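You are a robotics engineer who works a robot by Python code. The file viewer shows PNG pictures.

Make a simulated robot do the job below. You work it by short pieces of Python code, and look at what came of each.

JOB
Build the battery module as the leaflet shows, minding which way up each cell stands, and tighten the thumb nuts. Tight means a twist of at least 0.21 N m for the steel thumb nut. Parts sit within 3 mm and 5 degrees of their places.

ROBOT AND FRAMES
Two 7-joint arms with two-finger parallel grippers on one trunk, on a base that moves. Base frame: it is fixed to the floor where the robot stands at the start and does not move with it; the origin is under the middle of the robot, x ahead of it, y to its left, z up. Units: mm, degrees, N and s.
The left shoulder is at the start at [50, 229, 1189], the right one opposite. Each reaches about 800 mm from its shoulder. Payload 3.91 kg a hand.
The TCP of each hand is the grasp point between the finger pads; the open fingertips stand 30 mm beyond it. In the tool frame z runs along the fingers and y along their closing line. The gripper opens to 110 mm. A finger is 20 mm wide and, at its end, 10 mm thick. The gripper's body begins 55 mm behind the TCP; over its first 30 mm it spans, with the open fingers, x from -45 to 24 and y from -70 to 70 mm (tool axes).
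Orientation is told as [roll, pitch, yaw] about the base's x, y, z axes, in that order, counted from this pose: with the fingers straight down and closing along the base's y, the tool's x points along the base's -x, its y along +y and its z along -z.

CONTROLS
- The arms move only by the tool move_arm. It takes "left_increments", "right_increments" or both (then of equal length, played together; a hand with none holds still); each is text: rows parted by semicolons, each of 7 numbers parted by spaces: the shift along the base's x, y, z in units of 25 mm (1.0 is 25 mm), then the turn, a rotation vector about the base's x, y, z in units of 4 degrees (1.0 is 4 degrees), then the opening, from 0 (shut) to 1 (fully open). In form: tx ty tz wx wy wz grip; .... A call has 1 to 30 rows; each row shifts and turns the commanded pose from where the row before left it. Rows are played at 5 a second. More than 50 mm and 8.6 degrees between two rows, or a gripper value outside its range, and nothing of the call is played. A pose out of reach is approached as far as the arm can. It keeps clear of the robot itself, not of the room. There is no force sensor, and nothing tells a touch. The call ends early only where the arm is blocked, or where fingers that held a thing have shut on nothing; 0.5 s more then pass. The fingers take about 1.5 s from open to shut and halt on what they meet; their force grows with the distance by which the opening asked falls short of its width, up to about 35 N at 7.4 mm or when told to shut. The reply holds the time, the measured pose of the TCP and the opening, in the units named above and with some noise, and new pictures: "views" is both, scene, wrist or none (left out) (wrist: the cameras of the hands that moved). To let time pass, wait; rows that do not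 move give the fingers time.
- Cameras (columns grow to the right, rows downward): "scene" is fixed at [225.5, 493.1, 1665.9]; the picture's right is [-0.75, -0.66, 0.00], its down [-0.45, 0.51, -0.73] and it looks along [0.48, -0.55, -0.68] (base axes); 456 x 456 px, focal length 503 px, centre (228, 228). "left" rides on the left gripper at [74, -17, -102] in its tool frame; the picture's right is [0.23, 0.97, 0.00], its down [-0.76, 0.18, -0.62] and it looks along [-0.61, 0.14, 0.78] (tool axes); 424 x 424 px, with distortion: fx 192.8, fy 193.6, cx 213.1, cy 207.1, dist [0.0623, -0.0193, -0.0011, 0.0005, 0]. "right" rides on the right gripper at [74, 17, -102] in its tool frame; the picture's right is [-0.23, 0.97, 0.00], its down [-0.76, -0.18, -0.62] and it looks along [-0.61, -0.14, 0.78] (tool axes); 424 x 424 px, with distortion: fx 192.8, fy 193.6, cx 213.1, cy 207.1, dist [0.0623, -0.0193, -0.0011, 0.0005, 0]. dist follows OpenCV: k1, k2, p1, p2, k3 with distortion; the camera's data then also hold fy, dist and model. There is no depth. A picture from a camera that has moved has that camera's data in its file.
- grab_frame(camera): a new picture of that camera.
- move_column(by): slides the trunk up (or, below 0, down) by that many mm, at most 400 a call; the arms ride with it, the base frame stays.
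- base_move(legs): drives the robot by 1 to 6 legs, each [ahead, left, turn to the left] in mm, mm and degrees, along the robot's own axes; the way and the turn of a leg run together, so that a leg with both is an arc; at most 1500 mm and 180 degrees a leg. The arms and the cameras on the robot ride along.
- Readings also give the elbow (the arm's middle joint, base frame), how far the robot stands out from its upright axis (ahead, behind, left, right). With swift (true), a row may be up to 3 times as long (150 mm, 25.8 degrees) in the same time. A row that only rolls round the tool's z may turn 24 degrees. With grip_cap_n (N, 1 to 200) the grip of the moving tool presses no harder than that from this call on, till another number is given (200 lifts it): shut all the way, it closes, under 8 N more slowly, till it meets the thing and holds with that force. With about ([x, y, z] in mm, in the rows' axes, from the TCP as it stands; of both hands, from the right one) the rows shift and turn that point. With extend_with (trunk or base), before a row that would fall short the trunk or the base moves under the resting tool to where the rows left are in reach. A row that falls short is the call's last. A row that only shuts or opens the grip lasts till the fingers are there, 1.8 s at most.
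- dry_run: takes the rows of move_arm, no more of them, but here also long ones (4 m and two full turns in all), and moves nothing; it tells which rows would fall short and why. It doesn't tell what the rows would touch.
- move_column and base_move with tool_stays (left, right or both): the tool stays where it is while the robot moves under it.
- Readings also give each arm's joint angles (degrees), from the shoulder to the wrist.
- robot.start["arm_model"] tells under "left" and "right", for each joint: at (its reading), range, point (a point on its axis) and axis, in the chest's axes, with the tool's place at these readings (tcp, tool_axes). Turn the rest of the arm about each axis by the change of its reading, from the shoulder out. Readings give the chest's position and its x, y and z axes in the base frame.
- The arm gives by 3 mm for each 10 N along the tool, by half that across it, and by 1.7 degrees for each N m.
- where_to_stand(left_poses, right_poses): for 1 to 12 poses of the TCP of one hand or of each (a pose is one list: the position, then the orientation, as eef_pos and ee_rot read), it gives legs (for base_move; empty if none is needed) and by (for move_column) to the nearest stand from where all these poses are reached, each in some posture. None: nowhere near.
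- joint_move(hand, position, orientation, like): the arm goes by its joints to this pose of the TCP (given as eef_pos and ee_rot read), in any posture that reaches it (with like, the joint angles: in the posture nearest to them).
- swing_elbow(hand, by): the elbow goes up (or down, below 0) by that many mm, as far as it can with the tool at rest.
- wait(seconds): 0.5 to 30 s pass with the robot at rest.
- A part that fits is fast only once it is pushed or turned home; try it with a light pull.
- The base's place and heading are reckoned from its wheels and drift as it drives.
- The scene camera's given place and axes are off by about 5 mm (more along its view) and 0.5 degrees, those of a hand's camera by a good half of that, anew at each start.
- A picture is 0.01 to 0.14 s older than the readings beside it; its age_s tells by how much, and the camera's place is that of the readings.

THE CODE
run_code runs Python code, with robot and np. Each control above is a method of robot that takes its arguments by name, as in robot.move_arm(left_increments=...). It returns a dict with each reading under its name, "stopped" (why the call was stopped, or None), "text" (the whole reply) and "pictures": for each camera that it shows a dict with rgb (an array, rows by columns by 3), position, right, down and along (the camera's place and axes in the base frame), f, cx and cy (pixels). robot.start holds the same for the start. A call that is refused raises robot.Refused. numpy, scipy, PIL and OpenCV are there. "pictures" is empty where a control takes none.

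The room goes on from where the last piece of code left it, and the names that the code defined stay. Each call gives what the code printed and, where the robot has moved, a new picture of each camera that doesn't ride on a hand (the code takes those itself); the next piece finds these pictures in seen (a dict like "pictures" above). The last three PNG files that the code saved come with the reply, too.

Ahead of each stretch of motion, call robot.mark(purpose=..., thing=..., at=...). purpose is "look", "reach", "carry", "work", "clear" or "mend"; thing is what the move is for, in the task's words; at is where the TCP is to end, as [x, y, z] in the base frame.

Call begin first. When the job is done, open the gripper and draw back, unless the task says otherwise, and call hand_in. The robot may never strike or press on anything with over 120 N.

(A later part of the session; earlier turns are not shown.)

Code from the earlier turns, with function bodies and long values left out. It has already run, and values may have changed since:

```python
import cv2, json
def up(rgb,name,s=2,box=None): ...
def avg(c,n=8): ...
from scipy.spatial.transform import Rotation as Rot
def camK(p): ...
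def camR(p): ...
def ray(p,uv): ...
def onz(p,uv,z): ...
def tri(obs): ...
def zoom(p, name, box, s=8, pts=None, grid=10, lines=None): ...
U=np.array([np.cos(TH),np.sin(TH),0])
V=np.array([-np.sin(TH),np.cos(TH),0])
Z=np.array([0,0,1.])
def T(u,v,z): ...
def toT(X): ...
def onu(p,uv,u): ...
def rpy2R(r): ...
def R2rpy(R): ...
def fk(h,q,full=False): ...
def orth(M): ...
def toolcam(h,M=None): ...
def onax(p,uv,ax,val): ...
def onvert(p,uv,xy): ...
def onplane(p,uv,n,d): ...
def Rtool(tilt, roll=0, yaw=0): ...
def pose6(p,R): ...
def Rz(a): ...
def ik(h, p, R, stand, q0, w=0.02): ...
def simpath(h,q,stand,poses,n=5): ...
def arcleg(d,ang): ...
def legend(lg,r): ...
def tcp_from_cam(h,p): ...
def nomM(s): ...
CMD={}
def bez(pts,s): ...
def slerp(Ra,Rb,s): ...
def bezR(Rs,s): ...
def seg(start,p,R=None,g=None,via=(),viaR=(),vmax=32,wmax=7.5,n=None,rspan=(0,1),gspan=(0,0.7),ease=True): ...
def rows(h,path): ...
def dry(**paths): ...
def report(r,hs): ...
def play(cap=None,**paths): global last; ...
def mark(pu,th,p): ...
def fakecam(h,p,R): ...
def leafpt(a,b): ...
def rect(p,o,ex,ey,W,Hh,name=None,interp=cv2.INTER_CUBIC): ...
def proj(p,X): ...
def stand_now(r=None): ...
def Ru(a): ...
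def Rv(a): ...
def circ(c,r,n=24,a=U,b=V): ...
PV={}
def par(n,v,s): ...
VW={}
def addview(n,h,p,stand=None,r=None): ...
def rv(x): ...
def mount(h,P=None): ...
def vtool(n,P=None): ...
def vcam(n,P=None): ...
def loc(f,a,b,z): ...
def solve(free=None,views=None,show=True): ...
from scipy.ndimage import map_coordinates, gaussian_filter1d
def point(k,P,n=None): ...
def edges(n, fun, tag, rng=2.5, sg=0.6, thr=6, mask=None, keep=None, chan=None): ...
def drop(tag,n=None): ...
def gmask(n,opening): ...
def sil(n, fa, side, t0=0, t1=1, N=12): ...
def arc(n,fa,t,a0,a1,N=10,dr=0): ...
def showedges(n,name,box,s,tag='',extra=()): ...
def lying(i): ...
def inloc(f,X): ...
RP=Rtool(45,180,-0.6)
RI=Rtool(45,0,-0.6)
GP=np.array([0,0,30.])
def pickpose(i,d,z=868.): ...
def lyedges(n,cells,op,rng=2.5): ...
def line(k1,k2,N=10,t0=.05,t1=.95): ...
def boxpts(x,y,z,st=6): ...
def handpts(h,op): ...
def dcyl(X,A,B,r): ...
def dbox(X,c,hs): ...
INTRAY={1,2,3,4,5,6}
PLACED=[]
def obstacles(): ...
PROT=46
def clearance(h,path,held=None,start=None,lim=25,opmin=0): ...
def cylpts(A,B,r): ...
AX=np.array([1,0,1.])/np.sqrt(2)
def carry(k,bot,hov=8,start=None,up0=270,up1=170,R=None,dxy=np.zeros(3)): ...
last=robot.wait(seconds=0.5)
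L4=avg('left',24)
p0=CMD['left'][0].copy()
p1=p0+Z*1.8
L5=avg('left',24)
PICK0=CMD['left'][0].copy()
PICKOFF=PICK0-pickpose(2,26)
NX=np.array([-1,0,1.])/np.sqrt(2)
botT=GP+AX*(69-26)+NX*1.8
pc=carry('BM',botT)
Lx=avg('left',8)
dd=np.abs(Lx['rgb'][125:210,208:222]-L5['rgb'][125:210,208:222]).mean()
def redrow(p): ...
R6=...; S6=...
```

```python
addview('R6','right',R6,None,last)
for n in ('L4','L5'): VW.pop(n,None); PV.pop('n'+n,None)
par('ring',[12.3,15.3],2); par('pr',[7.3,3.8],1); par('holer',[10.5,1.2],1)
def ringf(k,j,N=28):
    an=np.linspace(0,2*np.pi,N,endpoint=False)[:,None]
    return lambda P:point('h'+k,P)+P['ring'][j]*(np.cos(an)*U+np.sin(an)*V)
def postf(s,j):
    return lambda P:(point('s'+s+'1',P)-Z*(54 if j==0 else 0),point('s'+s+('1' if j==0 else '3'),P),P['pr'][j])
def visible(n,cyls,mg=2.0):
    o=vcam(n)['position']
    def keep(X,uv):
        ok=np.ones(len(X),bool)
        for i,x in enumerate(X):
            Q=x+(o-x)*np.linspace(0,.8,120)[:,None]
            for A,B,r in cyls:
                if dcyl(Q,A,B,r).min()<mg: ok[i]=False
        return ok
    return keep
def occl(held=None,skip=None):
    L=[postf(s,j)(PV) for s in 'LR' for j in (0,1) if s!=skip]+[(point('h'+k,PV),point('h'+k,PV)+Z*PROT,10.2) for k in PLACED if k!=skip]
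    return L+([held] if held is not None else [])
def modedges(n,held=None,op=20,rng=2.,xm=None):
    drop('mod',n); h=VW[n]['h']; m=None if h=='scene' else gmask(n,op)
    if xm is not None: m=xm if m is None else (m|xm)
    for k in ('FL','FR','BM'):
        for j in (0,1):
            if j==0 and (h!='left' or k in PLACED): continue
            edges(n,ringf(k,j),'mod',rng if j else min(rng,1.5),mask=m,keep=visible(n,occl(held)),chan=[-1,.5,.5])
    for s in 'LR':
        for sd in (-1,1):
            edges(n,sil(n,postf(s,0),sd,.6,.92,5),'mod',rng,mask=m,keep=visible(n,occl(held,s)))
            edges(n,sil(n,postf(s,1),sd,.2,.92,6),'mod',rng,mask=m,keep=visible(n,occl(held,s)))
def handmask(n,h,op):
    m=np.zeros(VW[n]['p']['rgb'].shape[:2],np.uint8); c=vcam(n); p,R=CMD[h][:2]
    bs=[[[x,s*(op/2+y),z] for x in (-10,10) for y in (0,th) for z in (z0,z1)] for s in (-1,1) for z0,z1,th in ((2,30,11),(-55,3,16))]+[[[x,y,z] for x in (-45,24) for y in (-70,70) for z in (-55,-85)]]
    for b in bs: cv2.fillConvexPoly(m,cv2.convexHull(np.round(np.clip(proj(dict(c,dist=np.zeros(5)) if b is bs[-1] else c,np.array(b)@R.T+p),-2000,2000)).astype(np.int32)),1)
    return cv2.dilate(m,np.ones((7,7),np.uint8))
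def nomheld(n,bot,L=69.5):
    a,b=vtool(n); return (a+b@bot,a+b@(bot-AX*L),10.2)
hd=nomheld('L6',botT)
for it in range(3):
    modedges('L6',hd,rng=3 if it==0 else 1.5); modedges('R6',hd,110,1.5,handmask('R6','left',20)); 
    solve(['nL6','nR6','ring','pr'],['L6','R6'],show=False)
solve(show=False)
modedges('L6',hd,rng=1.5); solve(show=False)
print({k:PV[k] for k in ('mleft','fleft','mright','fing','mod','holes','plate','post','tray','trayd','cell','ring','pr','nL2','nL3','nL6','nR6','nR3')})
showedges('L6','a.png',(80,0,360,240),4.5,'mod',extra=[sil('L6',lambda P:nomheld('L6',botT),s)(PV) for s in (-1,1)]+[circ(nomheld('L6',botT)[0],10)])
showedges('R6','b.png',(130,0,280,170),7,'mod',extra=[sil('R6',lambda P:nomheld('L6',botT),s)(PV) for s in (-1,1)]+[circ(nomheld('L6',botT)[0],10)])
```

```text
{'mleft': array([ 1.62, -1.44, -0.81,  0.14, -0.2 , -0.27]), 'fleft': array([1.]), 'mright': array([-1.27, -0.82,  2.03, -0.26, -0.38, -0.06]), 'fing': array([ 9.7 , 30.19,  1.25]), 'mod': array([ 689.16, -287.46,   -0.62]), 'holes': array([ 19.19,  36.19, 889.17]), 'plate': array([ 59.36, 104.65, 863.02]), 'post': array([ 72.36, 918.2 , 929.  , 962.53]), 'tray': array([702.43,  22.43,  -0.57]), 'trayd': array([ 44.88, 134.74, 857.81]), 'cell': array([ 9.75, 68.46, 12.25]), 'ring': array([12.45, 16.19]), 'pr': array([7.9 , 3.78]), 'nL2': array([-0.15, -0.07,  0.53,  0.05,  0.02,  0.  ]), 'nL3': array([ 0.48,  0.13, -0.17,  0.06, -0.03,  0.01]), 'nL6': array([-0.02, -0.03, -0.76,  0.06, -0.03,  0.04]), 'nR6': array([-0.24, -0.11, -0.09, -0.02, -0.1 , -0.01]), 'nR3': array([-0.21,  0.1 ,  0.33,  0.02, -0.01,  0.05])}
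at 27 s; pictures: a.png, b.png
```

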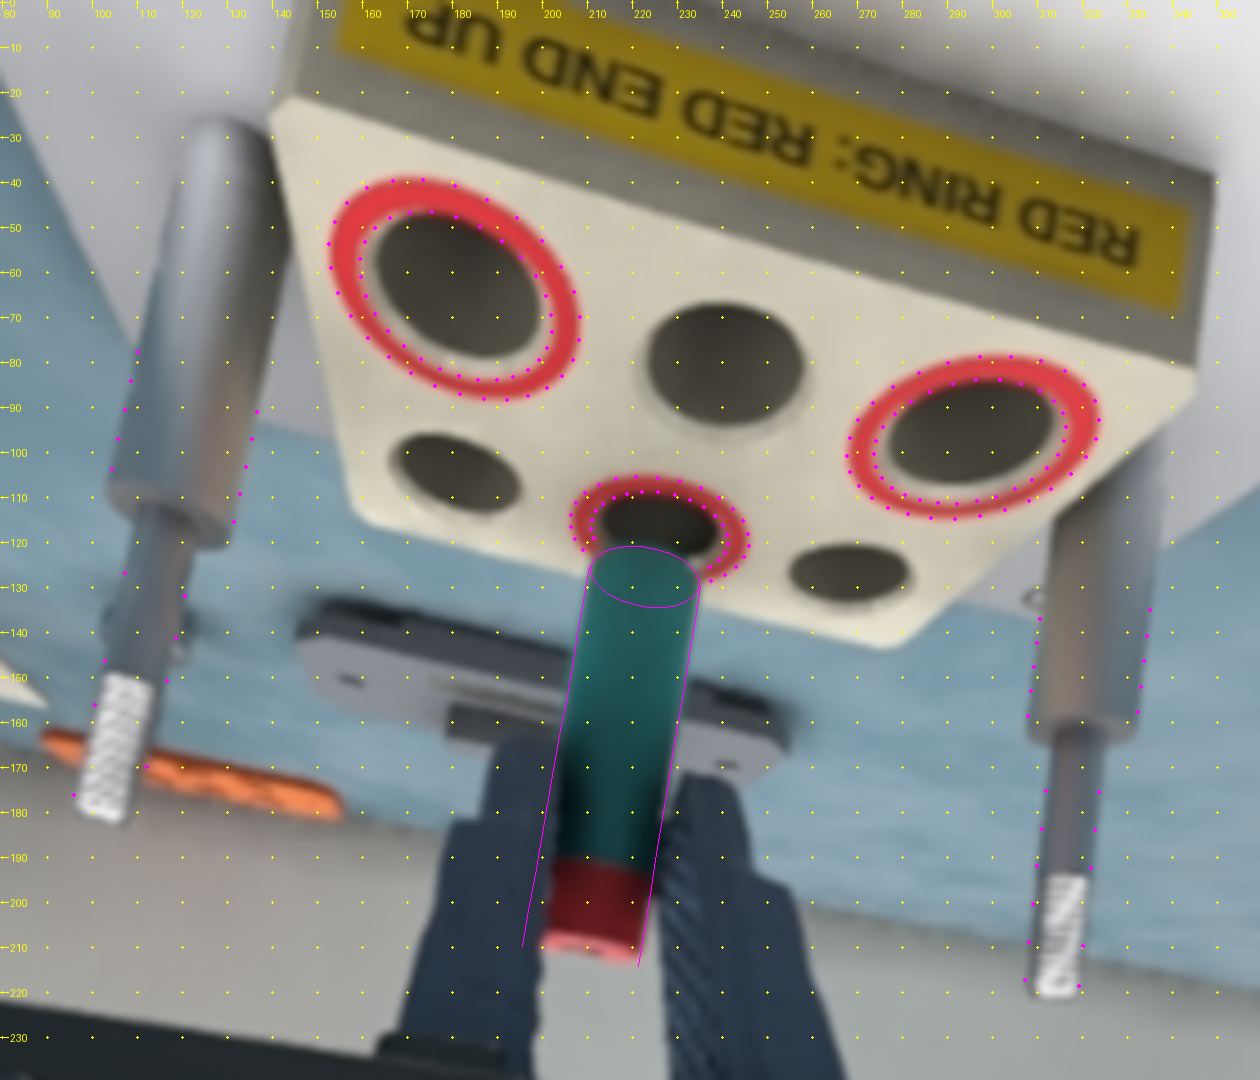

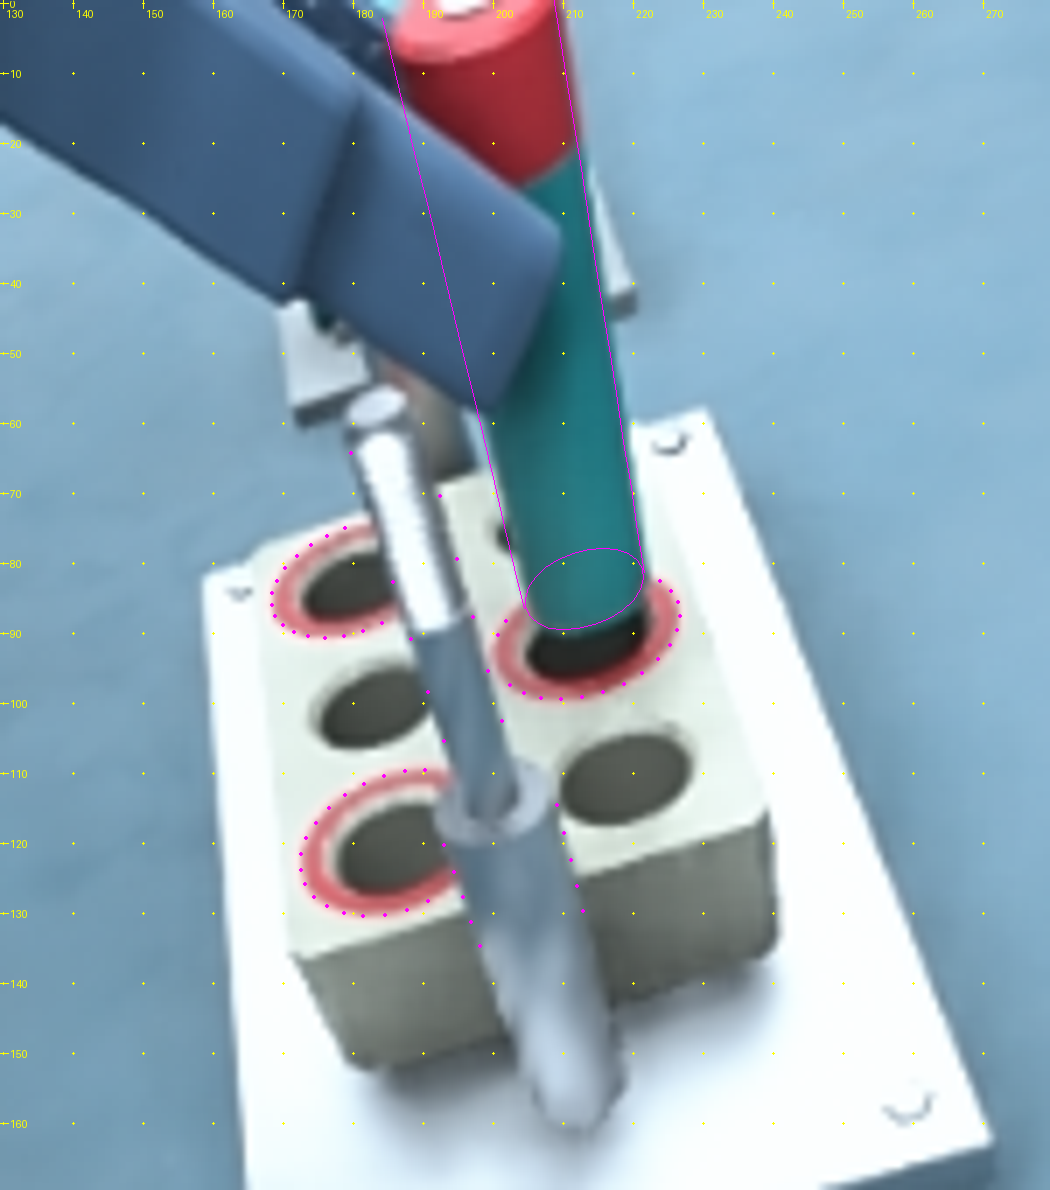

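```python
CL=69.0
def heldf(k): 
    def f(P):
        x=P['hc']; A=point('h'+k,P)+T(*x[:3]); d=T(np.radians(x[3]),np.radians(x[4]),1); return A,A+d/np.linalg.norm(d)*CL,x[5]
    return f
def fitheld(k,nl,nr,bot,redup=True,d=26,rng0=3):
    hd=nomheld(nl,bot); par('hc',[*toT(hd[0]-point('h'+k,PV)),0,0,9.9],[2,2,2,2,1,.15]); f=heldf(k)
    hm=handmask(nr,'left',20); t0=.05 if redup else .27; t1=(CL-d-8)/CL
    for it in range(2):
        drop('held'); rg=rng0 if it==0 else 1.5
        for n,m in ((nl,gmask(nl,20)),(nr,hm)):
            vis=visible(n,occl(),1.5)
            for sd in (-1,1):
                edges(n,sil(n,f,sd,t0,.72 if redup else .95,14),'held',rg,mask=m,keep=vis,chan=[-1,.5,.5],thr=5)
                edges(n,sil(n,f,sd,t0,.72 if redup else .95,14),'held',rg,mask=m,keep=vis,thr=15)
            edges(n,arc(n,f,0,-55,55,8),'held',rg,keep=vis,chan=[-1,.5,.5])
            if not redup: edges(n,arc(n,f,CAP/CL,-55,55,8),'held',rg,keep=vis,chan=[-1,.5,.5])
        solve(['hc'],[nl,nr],show=it==1)
    print('nominal',toT(hd[0]-point('h'+k,PV)),'cmd',toT(CMD['left'][0]+CMD['left'][1]@bot-point('h'+k,PV)))
    return PV['hc'].copy()
CAP=14
x=fitheld('BM','L6','R6',botT)
f=heldf('BM')
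addview('S6','scene',S6)
showedges('R6','b.png',(170,0,250,110),10,'held',extra=[arc('R6',f,1-CAP/CL,-80,80)(PV),arc('R6',f,1,-80,80)(PV),[point('hBM',PV),point('hBM',PV)+Z*70]])
showedges('S6','a.png',(205,200,250,250),16,'held',extra=[sil('S6',f,s)(PV) for s in (-1,1)]+[ringf('BM',1)(PV)])
```

```text
hc [1.843, -1.122, 7.189, -0.493, -0.245, 10.052] +- [0.19 0.18 0.18 0.42 0.55 0.07]
nominal [ 1.01 -1.14  7.73] cmd [-0.17 -0.01  7.03]
at 27 s; pictures: b.png, a.png
```

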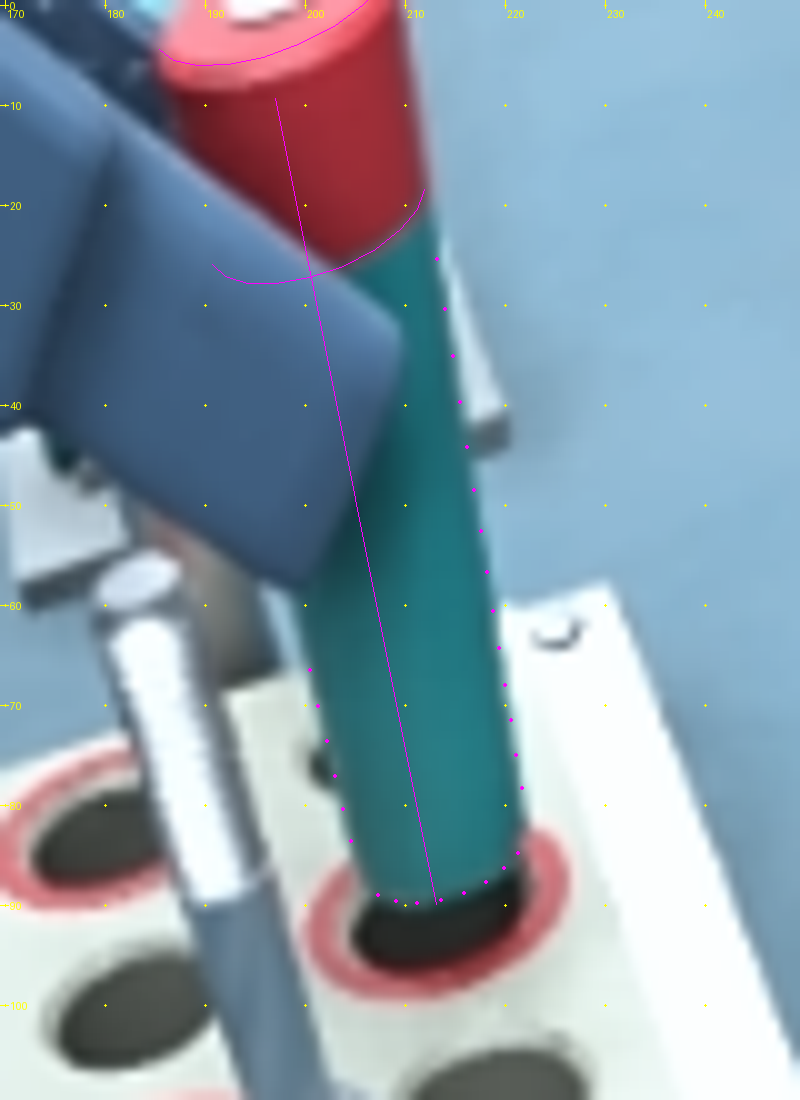

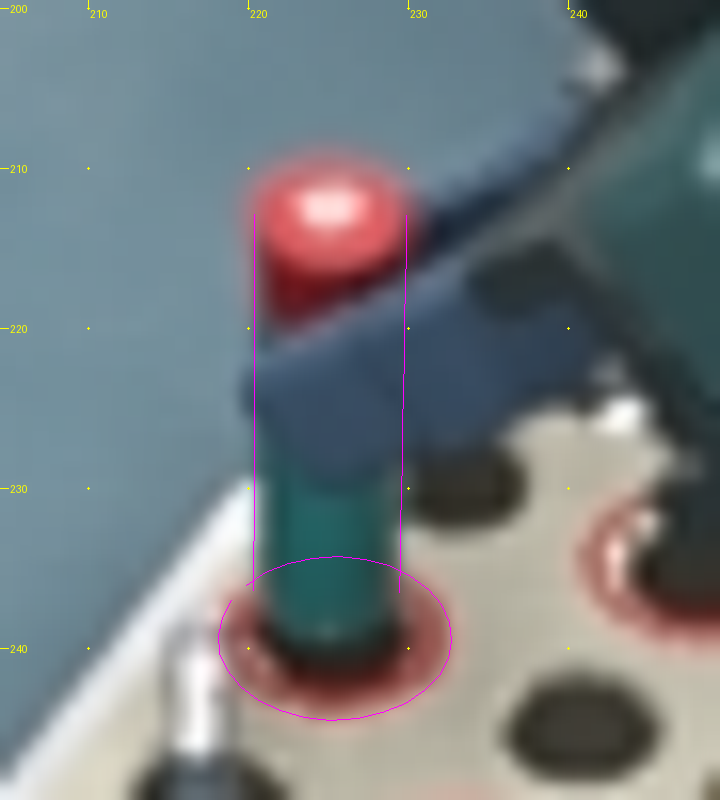

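```python
def insertpath(x,depth,g=0.):
    p0,R,_=CMD['left']; p1=p0+T(-x[0]-np.radians(x[3])*10,-x[1]-np.radians(x[4])*10,-x[2])
    return [[p1+Z*z,R,g] for z in (4,1.5,-1.5,-6,-12,-18,-22.5,-depth)]
pi=insertpath(x,25.5)
mark('carry','cell',pi[-1][0]); play(left=pi)
NV=7
def snap(k=None,bot=None,op=20,right=True):
    global NV
    nl,nr='L%d'%NV,'R%d'%NV; NV+=1
    addview(nl,'left',avg('left',16),None,last); hd=None if bot is None else nomheld(nl,bot)
    for rg in (2.5,1.5): modedges(nl,hd,op,rg); solve(['n'+nl],[nl],show=False)
    if right:
        addview(nr,'right',avg('right',10)); VW[nr]['tcp'],VW[nr]['R']=vtool('R6'); par('n'+nr,np.zeros(6),[.3,.3,.3,.05,.05,.05])
        modedges(nr,hd,110,1.5,handmask(nr,'left',op)); solve(['n'+nr],[nr],show=False)
    a,b=vtool(nl); print(nl,'true-cmd',toT(a-CMD['left'][0]),toT(np.degrees(Rot.from_matrix(b@CMD['left'][1].T).as_rotvec())),PV['n'+nl],PV.get('n'+nr))
    return nl,nr
print('L6 true-cmd',toT(vtool('L6')[0]-VW['L6']['cmd'][0]))
nl,nr=snap('BM',botT)
showedges(nl,'a.png',(60,0,380,260),3.5,'mod'); showedges(nr,'b.png',(130,0,280,170),6,'mod')
```

```text
left t 28.6 uvz [ 684.58 -287.52  928.5 ] err [ 1.18 -1.25  0.78] rot err [ 0.14 -0.2  -0.26] open 19.7 q [68.7, 29.9, -86.9, 101.7, 26.0, -74.6, 79.4] elbow [ 441.   -8. 1090.] chest [213.7, -328.9, 1188.5]
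L6 true-cmd [ 1.02 -1.25  0.65]
L7 true-cmd [ 1.09 -0.9   0.77] [ 0.14 -0.15 -0.25] [-0.03 -0.45 -1.06  0.01  0.04 -0.  ] [ 0.08 -0.02  0.01  0.01 -0.    0.  ]
at 29 s; pictures: scene, a.png, b.png
```

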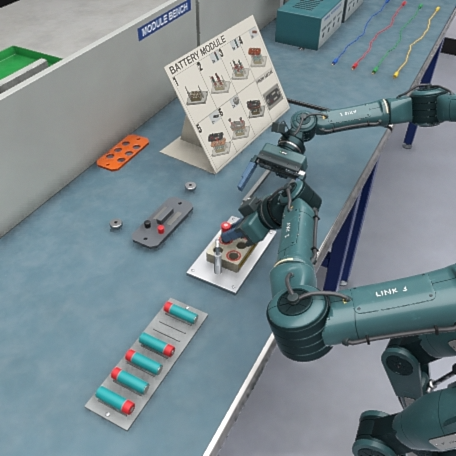

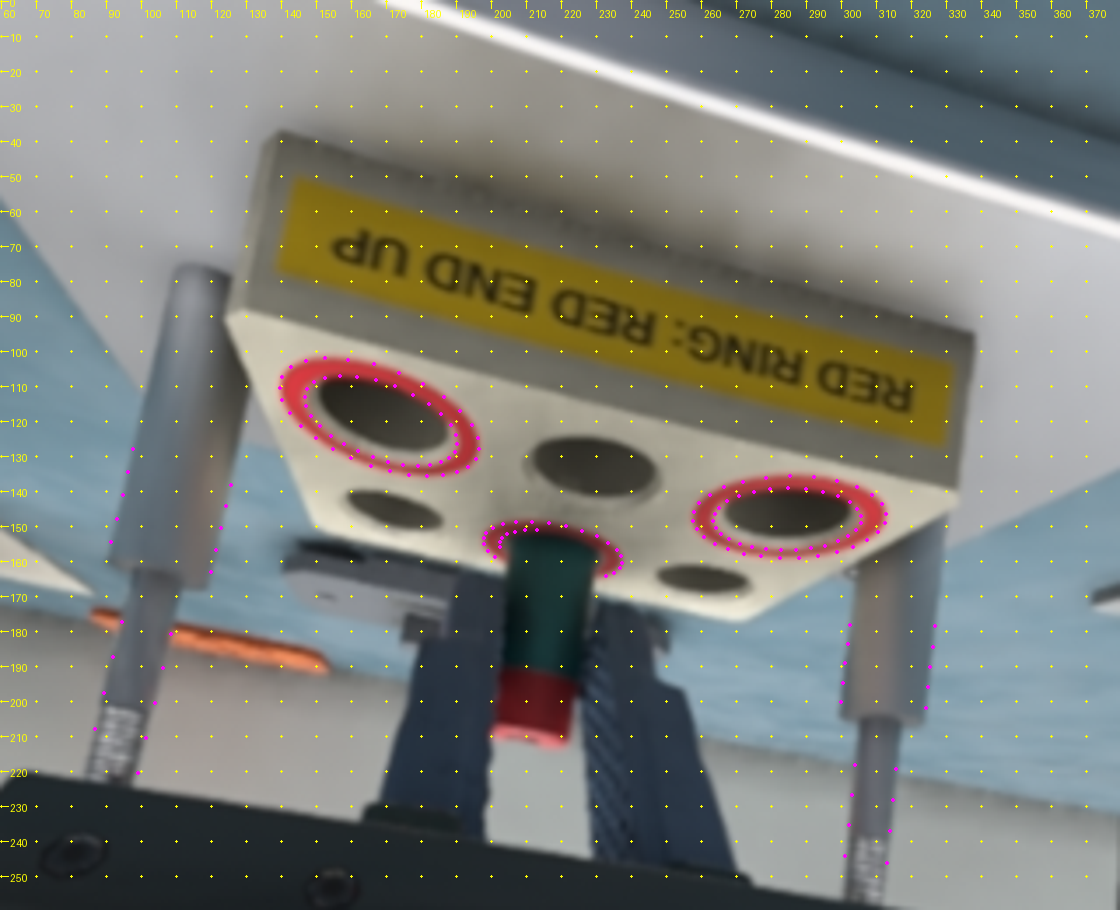

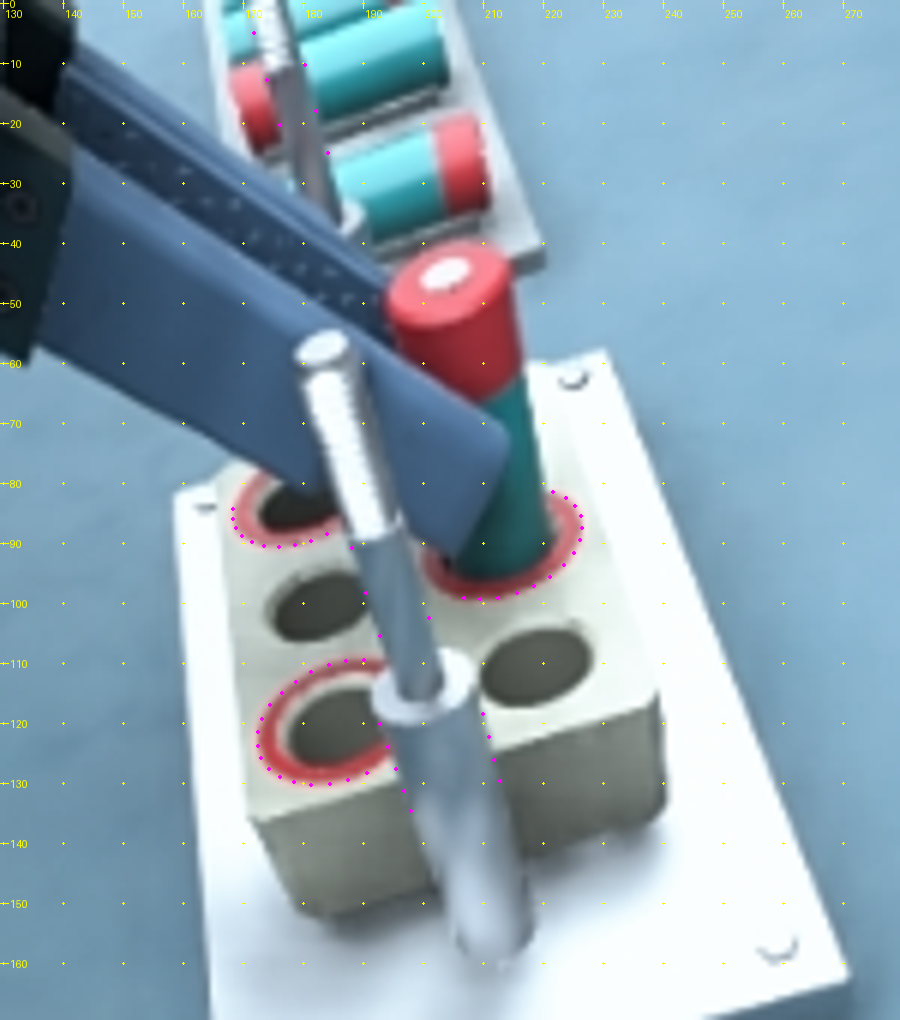

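```python
p0,R,_=CMD['left']
mark('work','cell',p0-Z*2.5); play(left=[[p0-Z*1.25,R,0.],[p0-Z*2.5,R,0.]])
nl,nr=snap('BM',botT)
def subrow(p,a,b):
    c=(p['rgb'][a:b,211:218]@np.array([-1,.5,.5])).mean(1); g=np.abs(np.gradient(c)); g=np.maximum(g-.3*g.max(),0); return a+(g*np.arange(len(g))).sum()/g.sum()
print([round(subrow(VW[n]['p'],184,200),2) for n in ('L6','L7','L8')])
def topc(n,box):
    im=VW[n]['p']['rgb'][box[1]:box[3],box[0]:box[2]]; w=np.maximum(im[...,1]-200,0); ys,xs=np.mgrid[box[1]:box[3],box[0]:box[2]]; return np.array([(w*xs).sum(),(w*ys).sum()])/w.sum()
for n in ('R7','R8'):
    uv=topc(n,(197,42,209,51)); print(uv,toT(onvert(vcam(n),uv,point('hBM',PV)[:2])-point('hBM',PV)))
showedges(nr,'b.png',(130,0,280,170),6,'mod')
```

```text
left t 29.1 uvz [ 684.36 -287.57  928.5 ] err [ 0.96 -1.3   3.28] rot err [ 0.14 -0.3  -0.26] open 19.7 q [68.6, 29.9, -86.9, 101.7, 25.8, -74.5, 79.5] elbow [ 441.   -8. 1090.] chest [211.9, -329.5, 1190.3]
L8 true-cmd [ 0.98 -0.94  3.25] [ 0.15 -0.33 -0.26] [ 0.01  0.16 -1.12  0.03  0.02  0.  ] [-0.05  0.01  0.05  0.01 -0.01  0.01]
[np.float64(191.35), np.float64(191.39), np.float64(191.39)]
[203.75  45.08] [-0.37  0.02 44.46]
[203.97  45.49] [-0.4   0.02 44.16]
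at 29 s; pictures: scene, b.png
```

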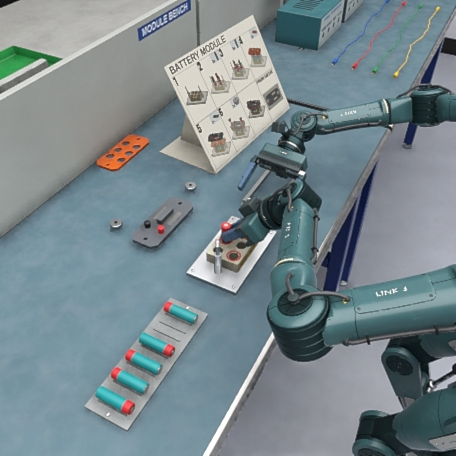

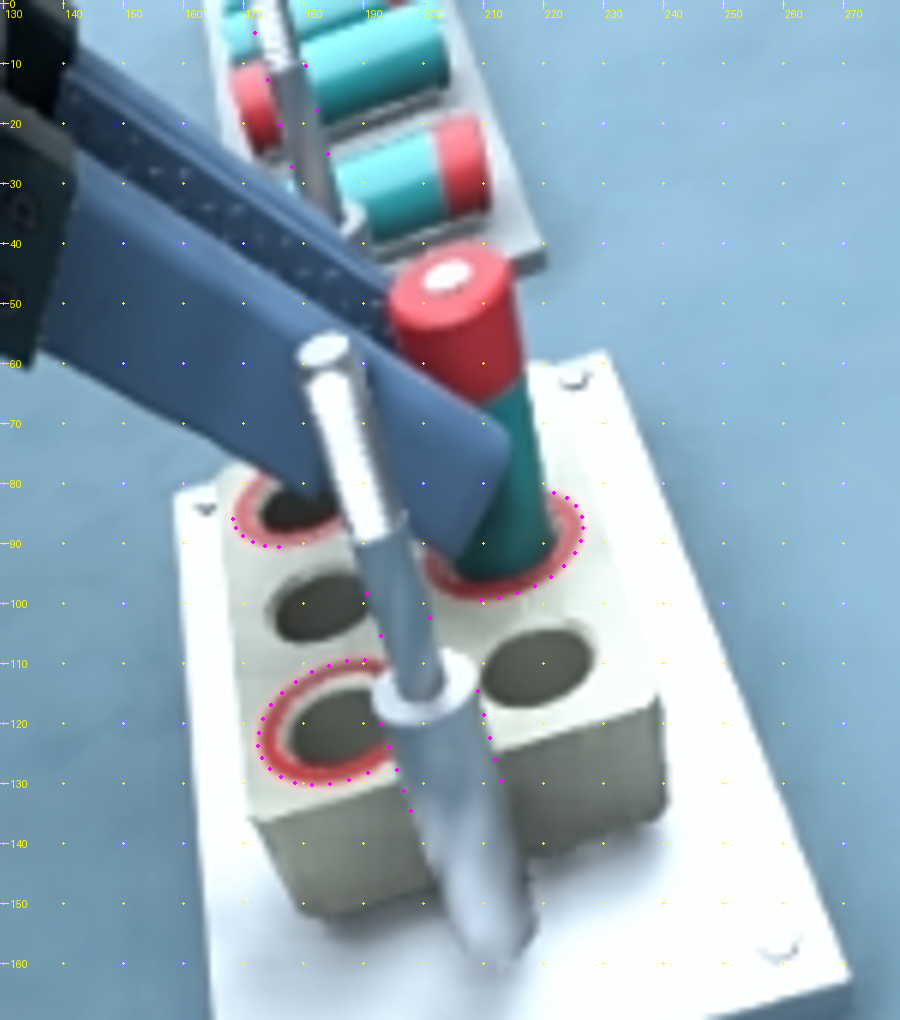

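```python
PROT=44.3
INS_OFF=CMD['left'][0]+Z*2.5-(point('hBM',PV)-Z*25.5-RI@botT); print('insert offset',toT(INS_OFF))
PICKOFF=PICK0-pickpose(2,26)
def release(k,unload,op=27.):
    p0,R,_=CMD['left']; p=p0+Z*unload
    return [[p,R,0.],[p,R,op],[p+T(-3,0,8),R,op],[p+T(-9,0,26),R,op],[p+T(-14,0,46),R,op]]
def topick(i,d,start=None):
    s0=start or CMD['left']; p=pickpose(i,d)+PICKOFF
    return seg(s0,p,RP,g=34.,via=[s0[0]+T(-25,0,110),p+Z*230],viaR=[Rtool(45,90)],rspan=(.05,.88),wmax=8.5,vmax=26,gspan=(.1,.5))
def nextpick(k,i,d,unload,op=27.):
    rl=release(k,unload,op); pp=topick(i,d,rl[-1])
    PLACED.append(k); clearance('left',rl[2:],start=rl[1],lim=12); clearance('left',pp,start=rl[-1],lim=20)
    mark('clear','cell',rl[-1][0]); play(left=rl)
    if 'every row' in dry(left=pp)['text']:
        mark('reach','cell',pp[-1][0]); play(left=pp)
    return pickcheck(i)
def pickcheck(i):
    global NV
    n='L%d'%NV; NV+=1; addview(n,'left',avg('left',12),None,last)
    for rg in (2.5,1.5):
        drop('ly',n); drop('tray',n); lyedges(n,sorted(INTRAY),35,rg); edges(n,line('tFL','tFR',20),'tray',mask=gmask(n,35)); solve(['n'+n],[n],show=False)
    a,b=vtool(n); print(n,'tip-cell end',inloc(PV['tray'],a+b@GP)-[*PV['c%d'%i],0],PV['n'+n])
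    showedges(n,'a.png',(60,40,380,260),3,'ly'); zoom(avg('right',3),'b.png',(130,0,280,170),4,grid=0)
    return n
a,b=vtool('L3'); print('L3 (0.8 under the good grip)',inloc(PV['tray'],a+b@GP)-[*PV['c2'],0])
n=nextpick('BM',3,26,2.5)
```

```text
insert offset [-1.93  1.15 -0.16]
L3 (0.8 under the good grip) [ 26.32  -0.5  869.24]
rows 3 {('fing', 'BM'): (1.9, 0)}
rows 26 {('fing', 'c3'): (6.3, 25), ('fing', 'c4'): (3.3, 25), ('fing', 'table'): (9.7, 25)}
left t 30.8 uvz [ 669.96 -287.14  975.  ] err [ 0.55 -0.87  1.28] rot err [-0.07  0.1  -0.17] open 26.6 q [71.9, 31.4, -83.3, 107.9, 30.7, -80.8, 78.0] elbow [ 445.   -1. 1105.] chest [212.4, -329.4, 1190.2]
{'left': 26} every row is in reach
left t 36.4 uvz [671.27   0.74 892.1 ] err [-0.55 -1.28  2.09] rot err [-0.  -0.2  0. ] open 33.3 q [88.4, 67.9, -118.8, 101.3, 31.6, -31.7, -106.8] elbow [ 316.  137. 1176.] chest [212.3, -329.4, 1190.0]
L9 tip-cell end [ 26.    -0.56 870.45] [ 0.6   0.49 -1.    0.02 -0.02  0.01]
at 36 s; pictures: scene, a.png, b.png
```

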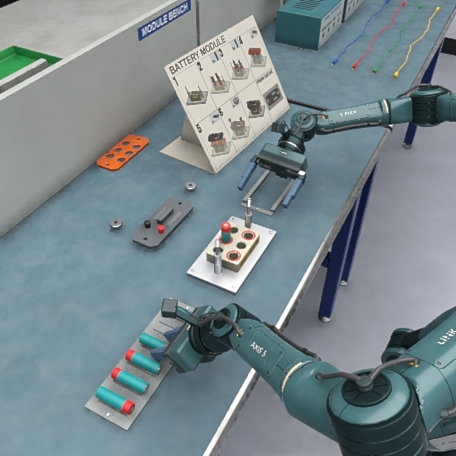

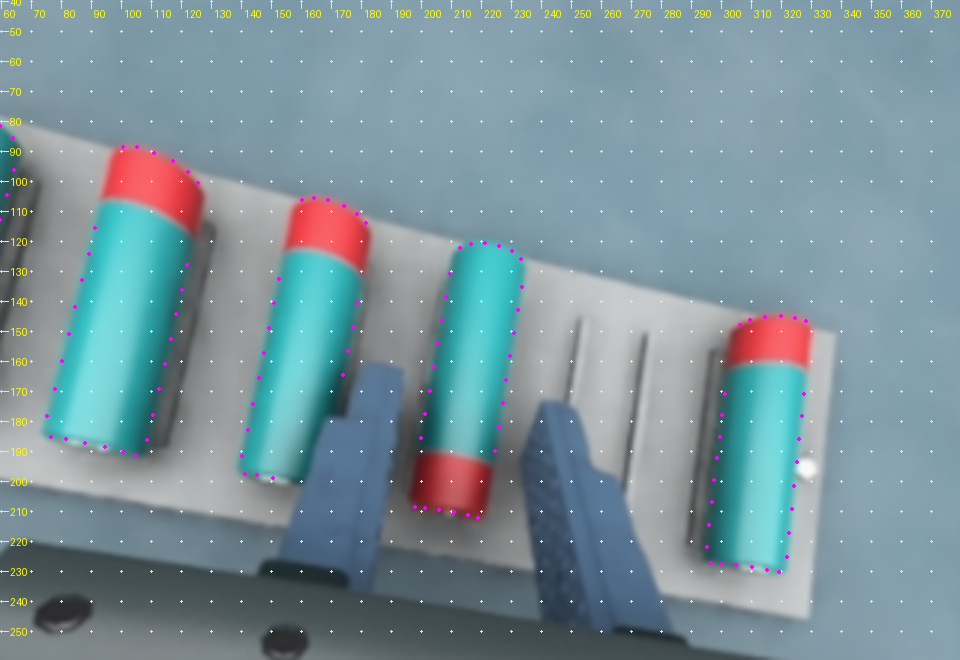

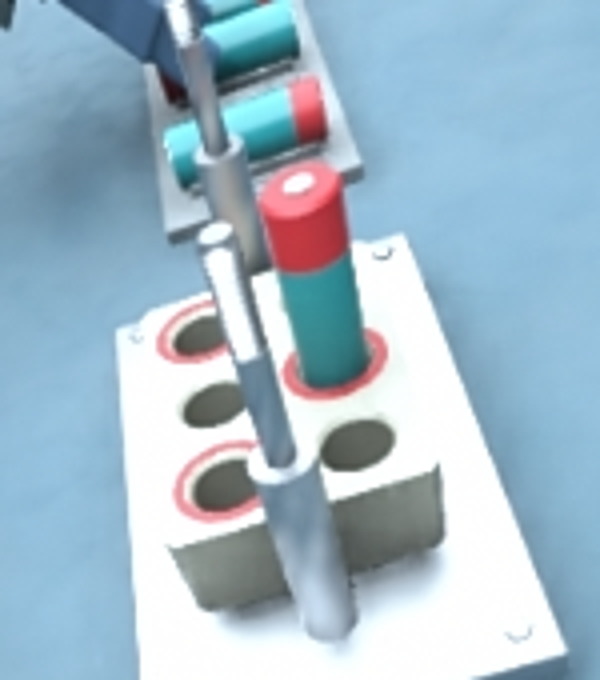

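```python
def gripcarry(i,n,k,d,redup,hov=8,up1=170):
    global botT
    a,b=vtool(n); e=inloc(PV['tray'],a+b@GP)-[*PV['c%d'%i],870.05]
    p=CMD['left'][0]+T(0,-e[1]-.15,-e[2])
    mark('reach','cell',p); play(left=[[p,RP,30.],[p,RP,0.]])
    if not 18.5<last['left_opening']<21: return None
    INTRAY.discard(i); botT=GP+AX*(69.3-e[0])+NX*1.8
    pc=carry(k,botT,hov,dxy=INS_OFF,up1=up1); clearance('left',pc,cylpts(botT-AX*69,botT,10.5),opmin=20,lim=20)
    if 'every row' not in dry(left=pc)['text']: return None
    mark('carry','cell',pc[-1][0]); play(left=pc)
    return hovercheck(k,d,redup)
def hovercheck(k,d,redup):
    nl,nr=snap(k,botT); x=fitheld(k,nl,nr,botT,redup,d); f=heldf(k)
    ex=lambda n:[sil(n,f,s)(PV) for s in (-1,1)]+[arc(n,f,1,-80,80)(PV)]
    showedges(nl,'a.png',(140,60,300,230),5,'held',extra=ex(nl)); showedges(nr,'b.png',(130,0,260,140),6,'held',extra=ex(nr))
    return x
x=gripcarry(3,n,'FL',26,True,up1=200)
```

```text
left t 37.1 uvz [671.37   0.71 892.1 ] err [-0.46 -1.72  2.49] rot err [-0.  -0.2  0. ] open 19.5 q [88.4, 67.9, -118.8, 101.2, 31.5, -31.7, -106.7] elbow [ 316.  137. 1176.] chest [212.3, -329.4, 1190.0]
rows 28 {('fing', 'table'): (15.3, 0), ('fing', 'c4'): (10.3, 0), ('held', 'table'): (10.2, 0), ('held', 'postL'): (15.7, 24), ('fing', 'postL'): (17.3, 26), ('held', 'block'): (8.7, 27)}
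{'left': 28} every row is in reach
left t 43.2 uvz [ 645.57 -251.65  962.7 ] err [ 0.14 -1.99  1.17] rot err [-0.  -0.  -0.3] open 19.5 q [78.5, 39.2, -94.6, 115.2, 31.5, -75.9, 85.5] elbow [ 428.   38. 1138.] chest [212.4, -329.4, 1190.0]
L10 true-cmd [ 0.55 -0.82  0.45] [ 0.12 -0.11 -0.24] [-0.16  0.74 -0.79  0.09 -0.07  0.05] [-0.03 -0.06  0.02  0.01 -0.01  0.01]
hc [-0.409, -0.005, 8.037, 0.07, 0.403, 9.999] +- [0.29 0.17 0.18 0.56 0.56 0.08]
nominal [-1.26  0.38  8.34] cmd [-1.93  1.15  7.84]
at 43 s; pictures: scene, a.png, b.png
```

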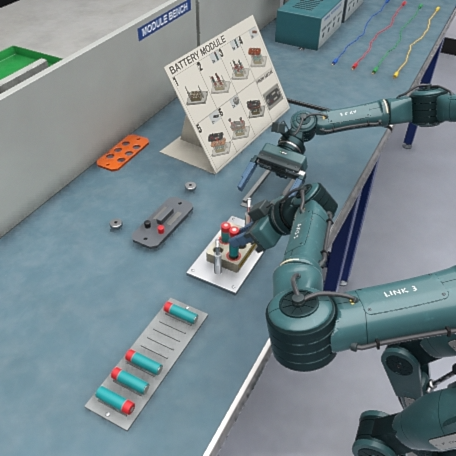

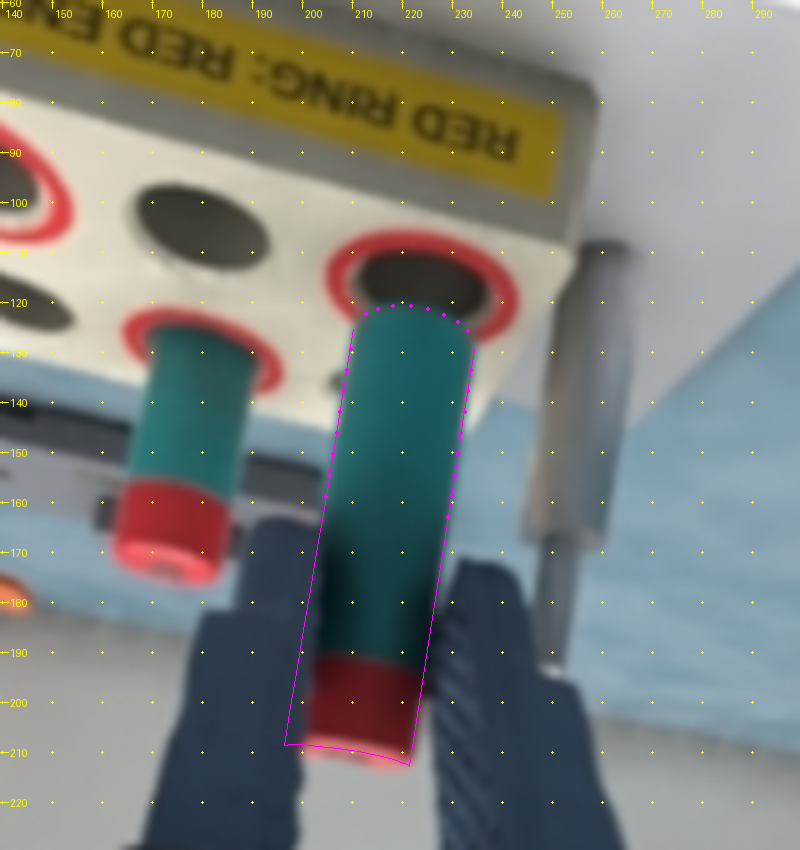

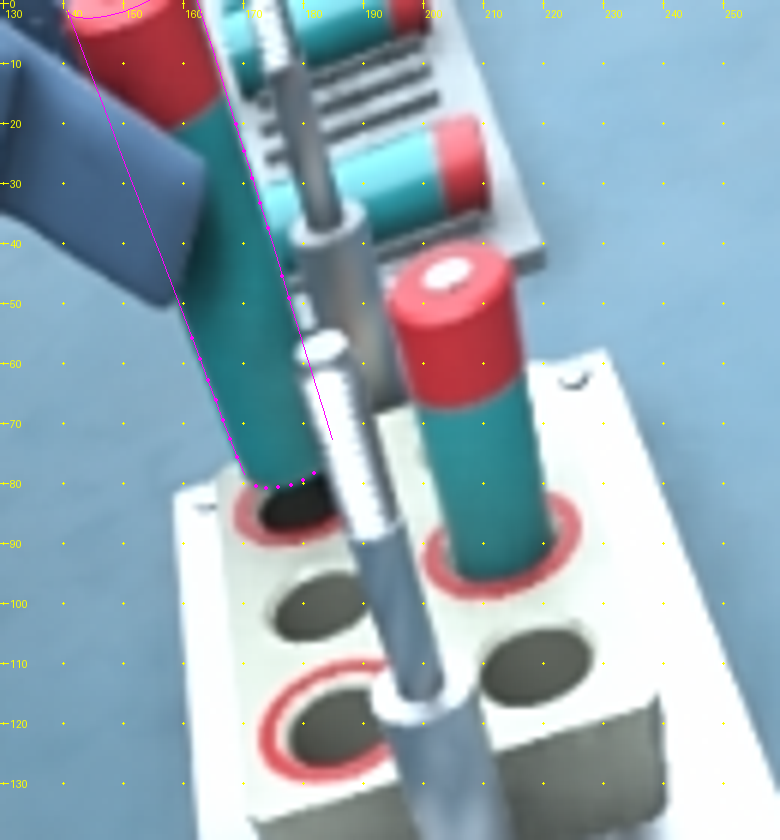

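```python
def zerr(): return (np.array(last['left_eef_pos'])-CMD['left'][0])[2]
def insert(k,x,depth=26.5):
    e0=zerr(); pi=insertpath(x,depth); clearance('left',pi,opmin=20,lim=8)
    mark('carry','cell',pi[-1][0]); play(left=pi); d=zerr()-e0; print('give',round(d,2)); return d
d=insert('FL',x)
if d<2.2: n=nextpick('FL',6,26,0.8)
```

```text
rows 8 {}
left t 45.1 uvz [ 647.38 -250.14  929.2 ] err [ 1.55 -0.41  2.21] rot err [-0.  -0.  -0.3] open 19.5 q [74.4, 38.6, -96.0, 112.8, 26.6, -73.4, 86.9] elbow [ 428.   34. 1119.] chest [212.3, -329.4, 1190.0]
give 1.04
rows 3 {('fing', 'FL'): (2.0, 0)}
rows 26 {('fing', 'c5'): (3.6, 25), ('fing', 'c6'): (6.3, 25), ('fing', 'table'): (9.7, 25)}
left t 46.6 uvz [ 632.61 -250.35  974.8 ] err [ 0.78 -0.62  1.01] rot err [-0.  -0.2 -0.5] open 26.5 q [79.2, 40.5, -93.8, 119.0, 32.3, -78.4, 86.0] elbow [ 426.   42. 1141.] chest [212.3, -329.4, 1190.4]
{'left': 26} every row is in reach
left t 52.2 uvz [673.91 125.98 890.8 ] err [ 0.73 -1.59  0.79] rot err [-0.14 -0.1  -0.14] open 33.9 q [89.3, 74.3, -121.2, 84.4, 67.5, -14.9, -148.5] elbow [ 284.  154. 1181.] chest [212.1, -328.9, 1192.9]
L11 tip-cell end [ 25.94  -0.71 869.71] [-0.47 -0.06  0.07  0.02 -0.03  0.04]
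at 52 s; pictures: scene, a.png, b.png
```

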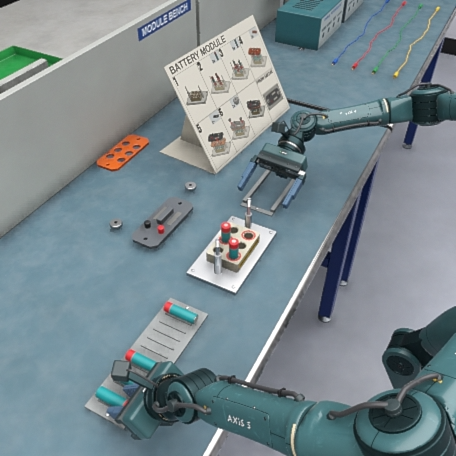

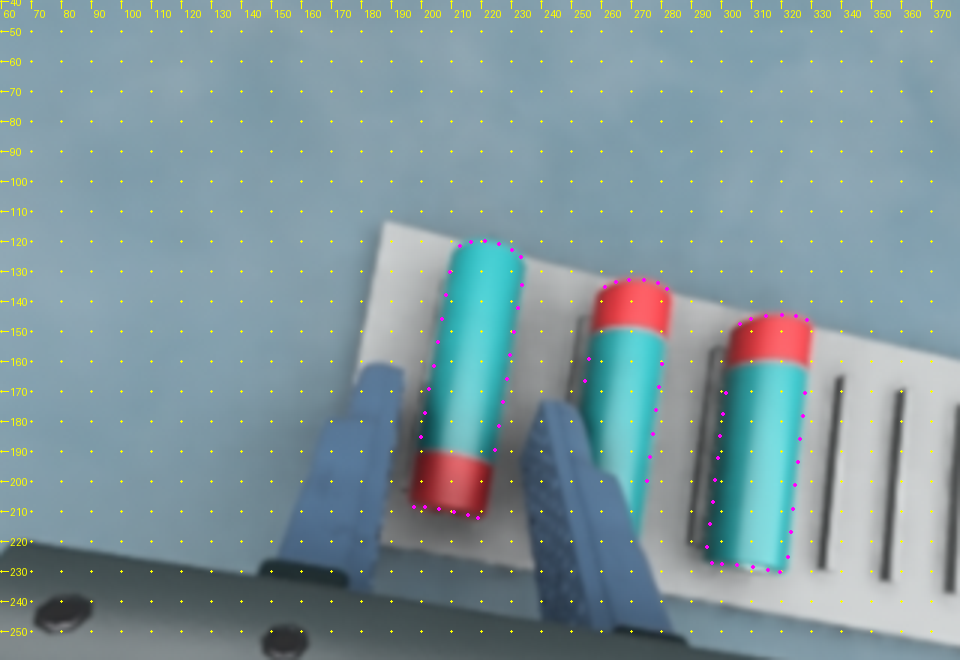

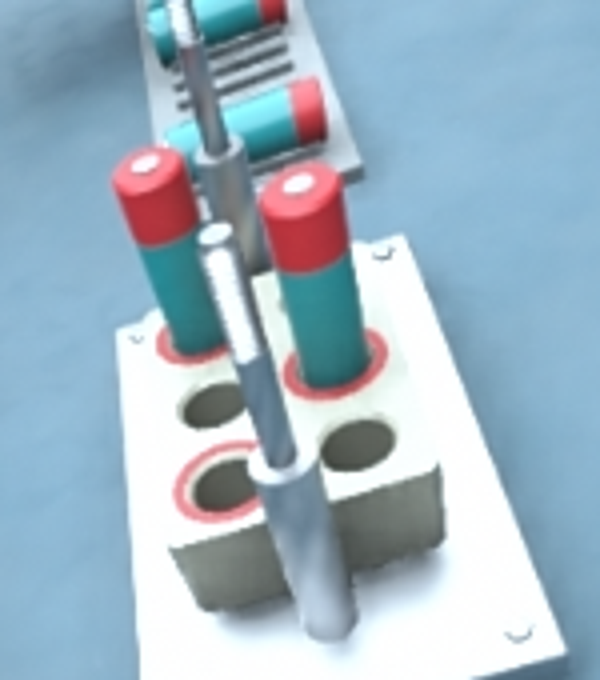

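```python
sv=(set(INTRAY),list(PLACED))
for i,k,d in [(6,'FR',26),(5,'BL',16),(4,'BR',16),(1,'FM',18)]:
    INTRAY.discard(i); bt=GP+AX*(69.3-d)+NX*1.8; s0=[pickpose(i,d)+PICKOFF,RP,0.]
    pc=carry(k,bt,8,start=s0,dxy=INS_OFF,up1=200); print(k); clearance('left',pc[3:],cylpts(bt-AX*69,bt,10.2),start=pc[2],opmin=20,lim=22)
    e=[pc[-1][0]-Z*34,RI,0.]; clearance('left',[e],start=pc[-1],opmin=20,lim=40); clearance('left',[e],start=e,opmin=26,lim=8)
    PLACED.append(k)
INTRAY.clear(); INTRAY.update(sv[0]); PLACED[:]=sv[1]
```

```text
FR
rows 26 {('fing', 'postR'): (19.1, 25), ('held', 'block'): (8.7, 25)}
rows 1 {('fing', 'block'): (10.9, 0), ('fing', 'postR'): (15.1, 0), ('fing', 'BM'): (27.5, 0), ('fing', 'FL'): (37.4, 0)}
rows 1 {}
BL
rows 26 {('held', 'postL'): (10.8, 22), ('held', 'FL'): (15.8, 24), ('fing', 'postL'): (8.4, 25), ('held', 'BM'): (16.7, 25), ('held', 'block'): (8.7, 25), ('fing', 'BM'): (13.6, 25), ('fing', 'FL'): (20.2, 25)}
rows 1 {('fing', 'block'): (20.9, 0), ('fing', 'postL'): (5.1, 0), ('fing', 'BM'): (6.3, 0), ('fing', 'FL'): (-0.0, 0), ('fing', 'FR'): (37.1, 0), ('body', 'postL'): (38.6, 0)}
rows 1 {('fing', 'postL'): (2.1, 0), ('fing', 'BM'): (3.3, 0), ('fing', 'FL'): (1.8, 0)}
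BR
rows 26 {('held', 'BM'): (10.8, 23), ('held', 'FR'): (15.8, 24), ('fing', 'postR'): (10.0, 25), ('held', 'block'): (8.7, 25), ('fing', 'BM'): (12.4, 25), ('fing', 'FR'): (20.2, 25)}
rows 1 {('fing', 'block'): (20.9, 0), ('fing', 'postR'): (7.3, 0), ('fing', 'BM'): (4.1, 0), ('fing', 'FL'): (34.8, 0), ('fing', 'FR'): (-0.0, 0), ('fing', 'BL'): (38.5, 0), ('body', 'postR'): (38.6, 0)}
rows 1 {('fing', 'postR'): (4.3, 0), ('fing', 'BM'): (1.1, 0), ('fing', 'FR'): (1.8, 0)}
FM
rows 25 {('held', 'FL'): (12.3, 22), ('held', 'BM'): (19.9, 24), ('held', 'FR'): (16.7, 24), ('fing', 'FL'): (10.9, 24), ('fing', 'FR'): (12.3, 24), ('held', 'block'): (8.7, 24)}
rows 1 {('fing', 'block'): (18.9, 0), ('fing', 'BM'): (25.6, 0), ('fing', 'FL'): (4.1, 0), ('fing', 'FR'): (6.3, 0), ('fing', 'BL'): (27.5, 0), ('fing', 'BR'): (28.4, 0)}
rows 1 {('fing', 'FL'): (1.1, 0), ('fing', 'FR'): (3.3, 0)}
at 52 s; pictures: none, as the robot has not moved
```

```python
x=gripcarry(6,n,'FR',26,True,up1=200)
```

```text
left t 53.2 uvz [674.46 126.97 891.8 ] err [ 1.28 -1.15  1.45] rot err [-0.14 -0.1  -0.14] open 19.9 q [89.4, 74.4, -121.1, 84.4, 67.6, -15.1, -148.6] elbow [ 282.  153. 1181.] chest [212.1, -329.0, 1192.9]
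rows 29 {('fing', 'table'): (15.9, 0), ('fing', 'c5'): (11.5, 0), ('held', 'table'): (10.8, 0), ('fing', 'postR'): (19.1, 28), ('held', 'block'): (8.7, 28)}
{'left': 29} every row is in reach
left t 59.4 uvz [ 645.49 -322.04  962.9 ] err [ 0.85 -0.    1.32] rot err [-0.07 -0.1  -0.47] open 19.9 q [82.7, 25.7, -98.9, 109.1, 34.0, -79.6, 92.6] elbow [ 466.  -28. 1148.] chest [212.3, -327.7, 1187.1]
L12 true-cmd [0.23 0.24 0.87] [-0.01 -0.13 -0.37] [-0.26 -0.01 -0.75  0.07 -0.02 -0.05] [ 0.13  0.01  0.03  0.01 -0.02  0.01]
hc [-0.934, 1.022, 8.612, 1.019, -0.034, 10.048] +- [0.2  0.18 0.17 0.51 0.56 0.07]
nominal [-1.55  1.23  8.76] cmd [-1.93  1.15  7.84]
at 59 s; pictures: scene, a.png, b.png
```

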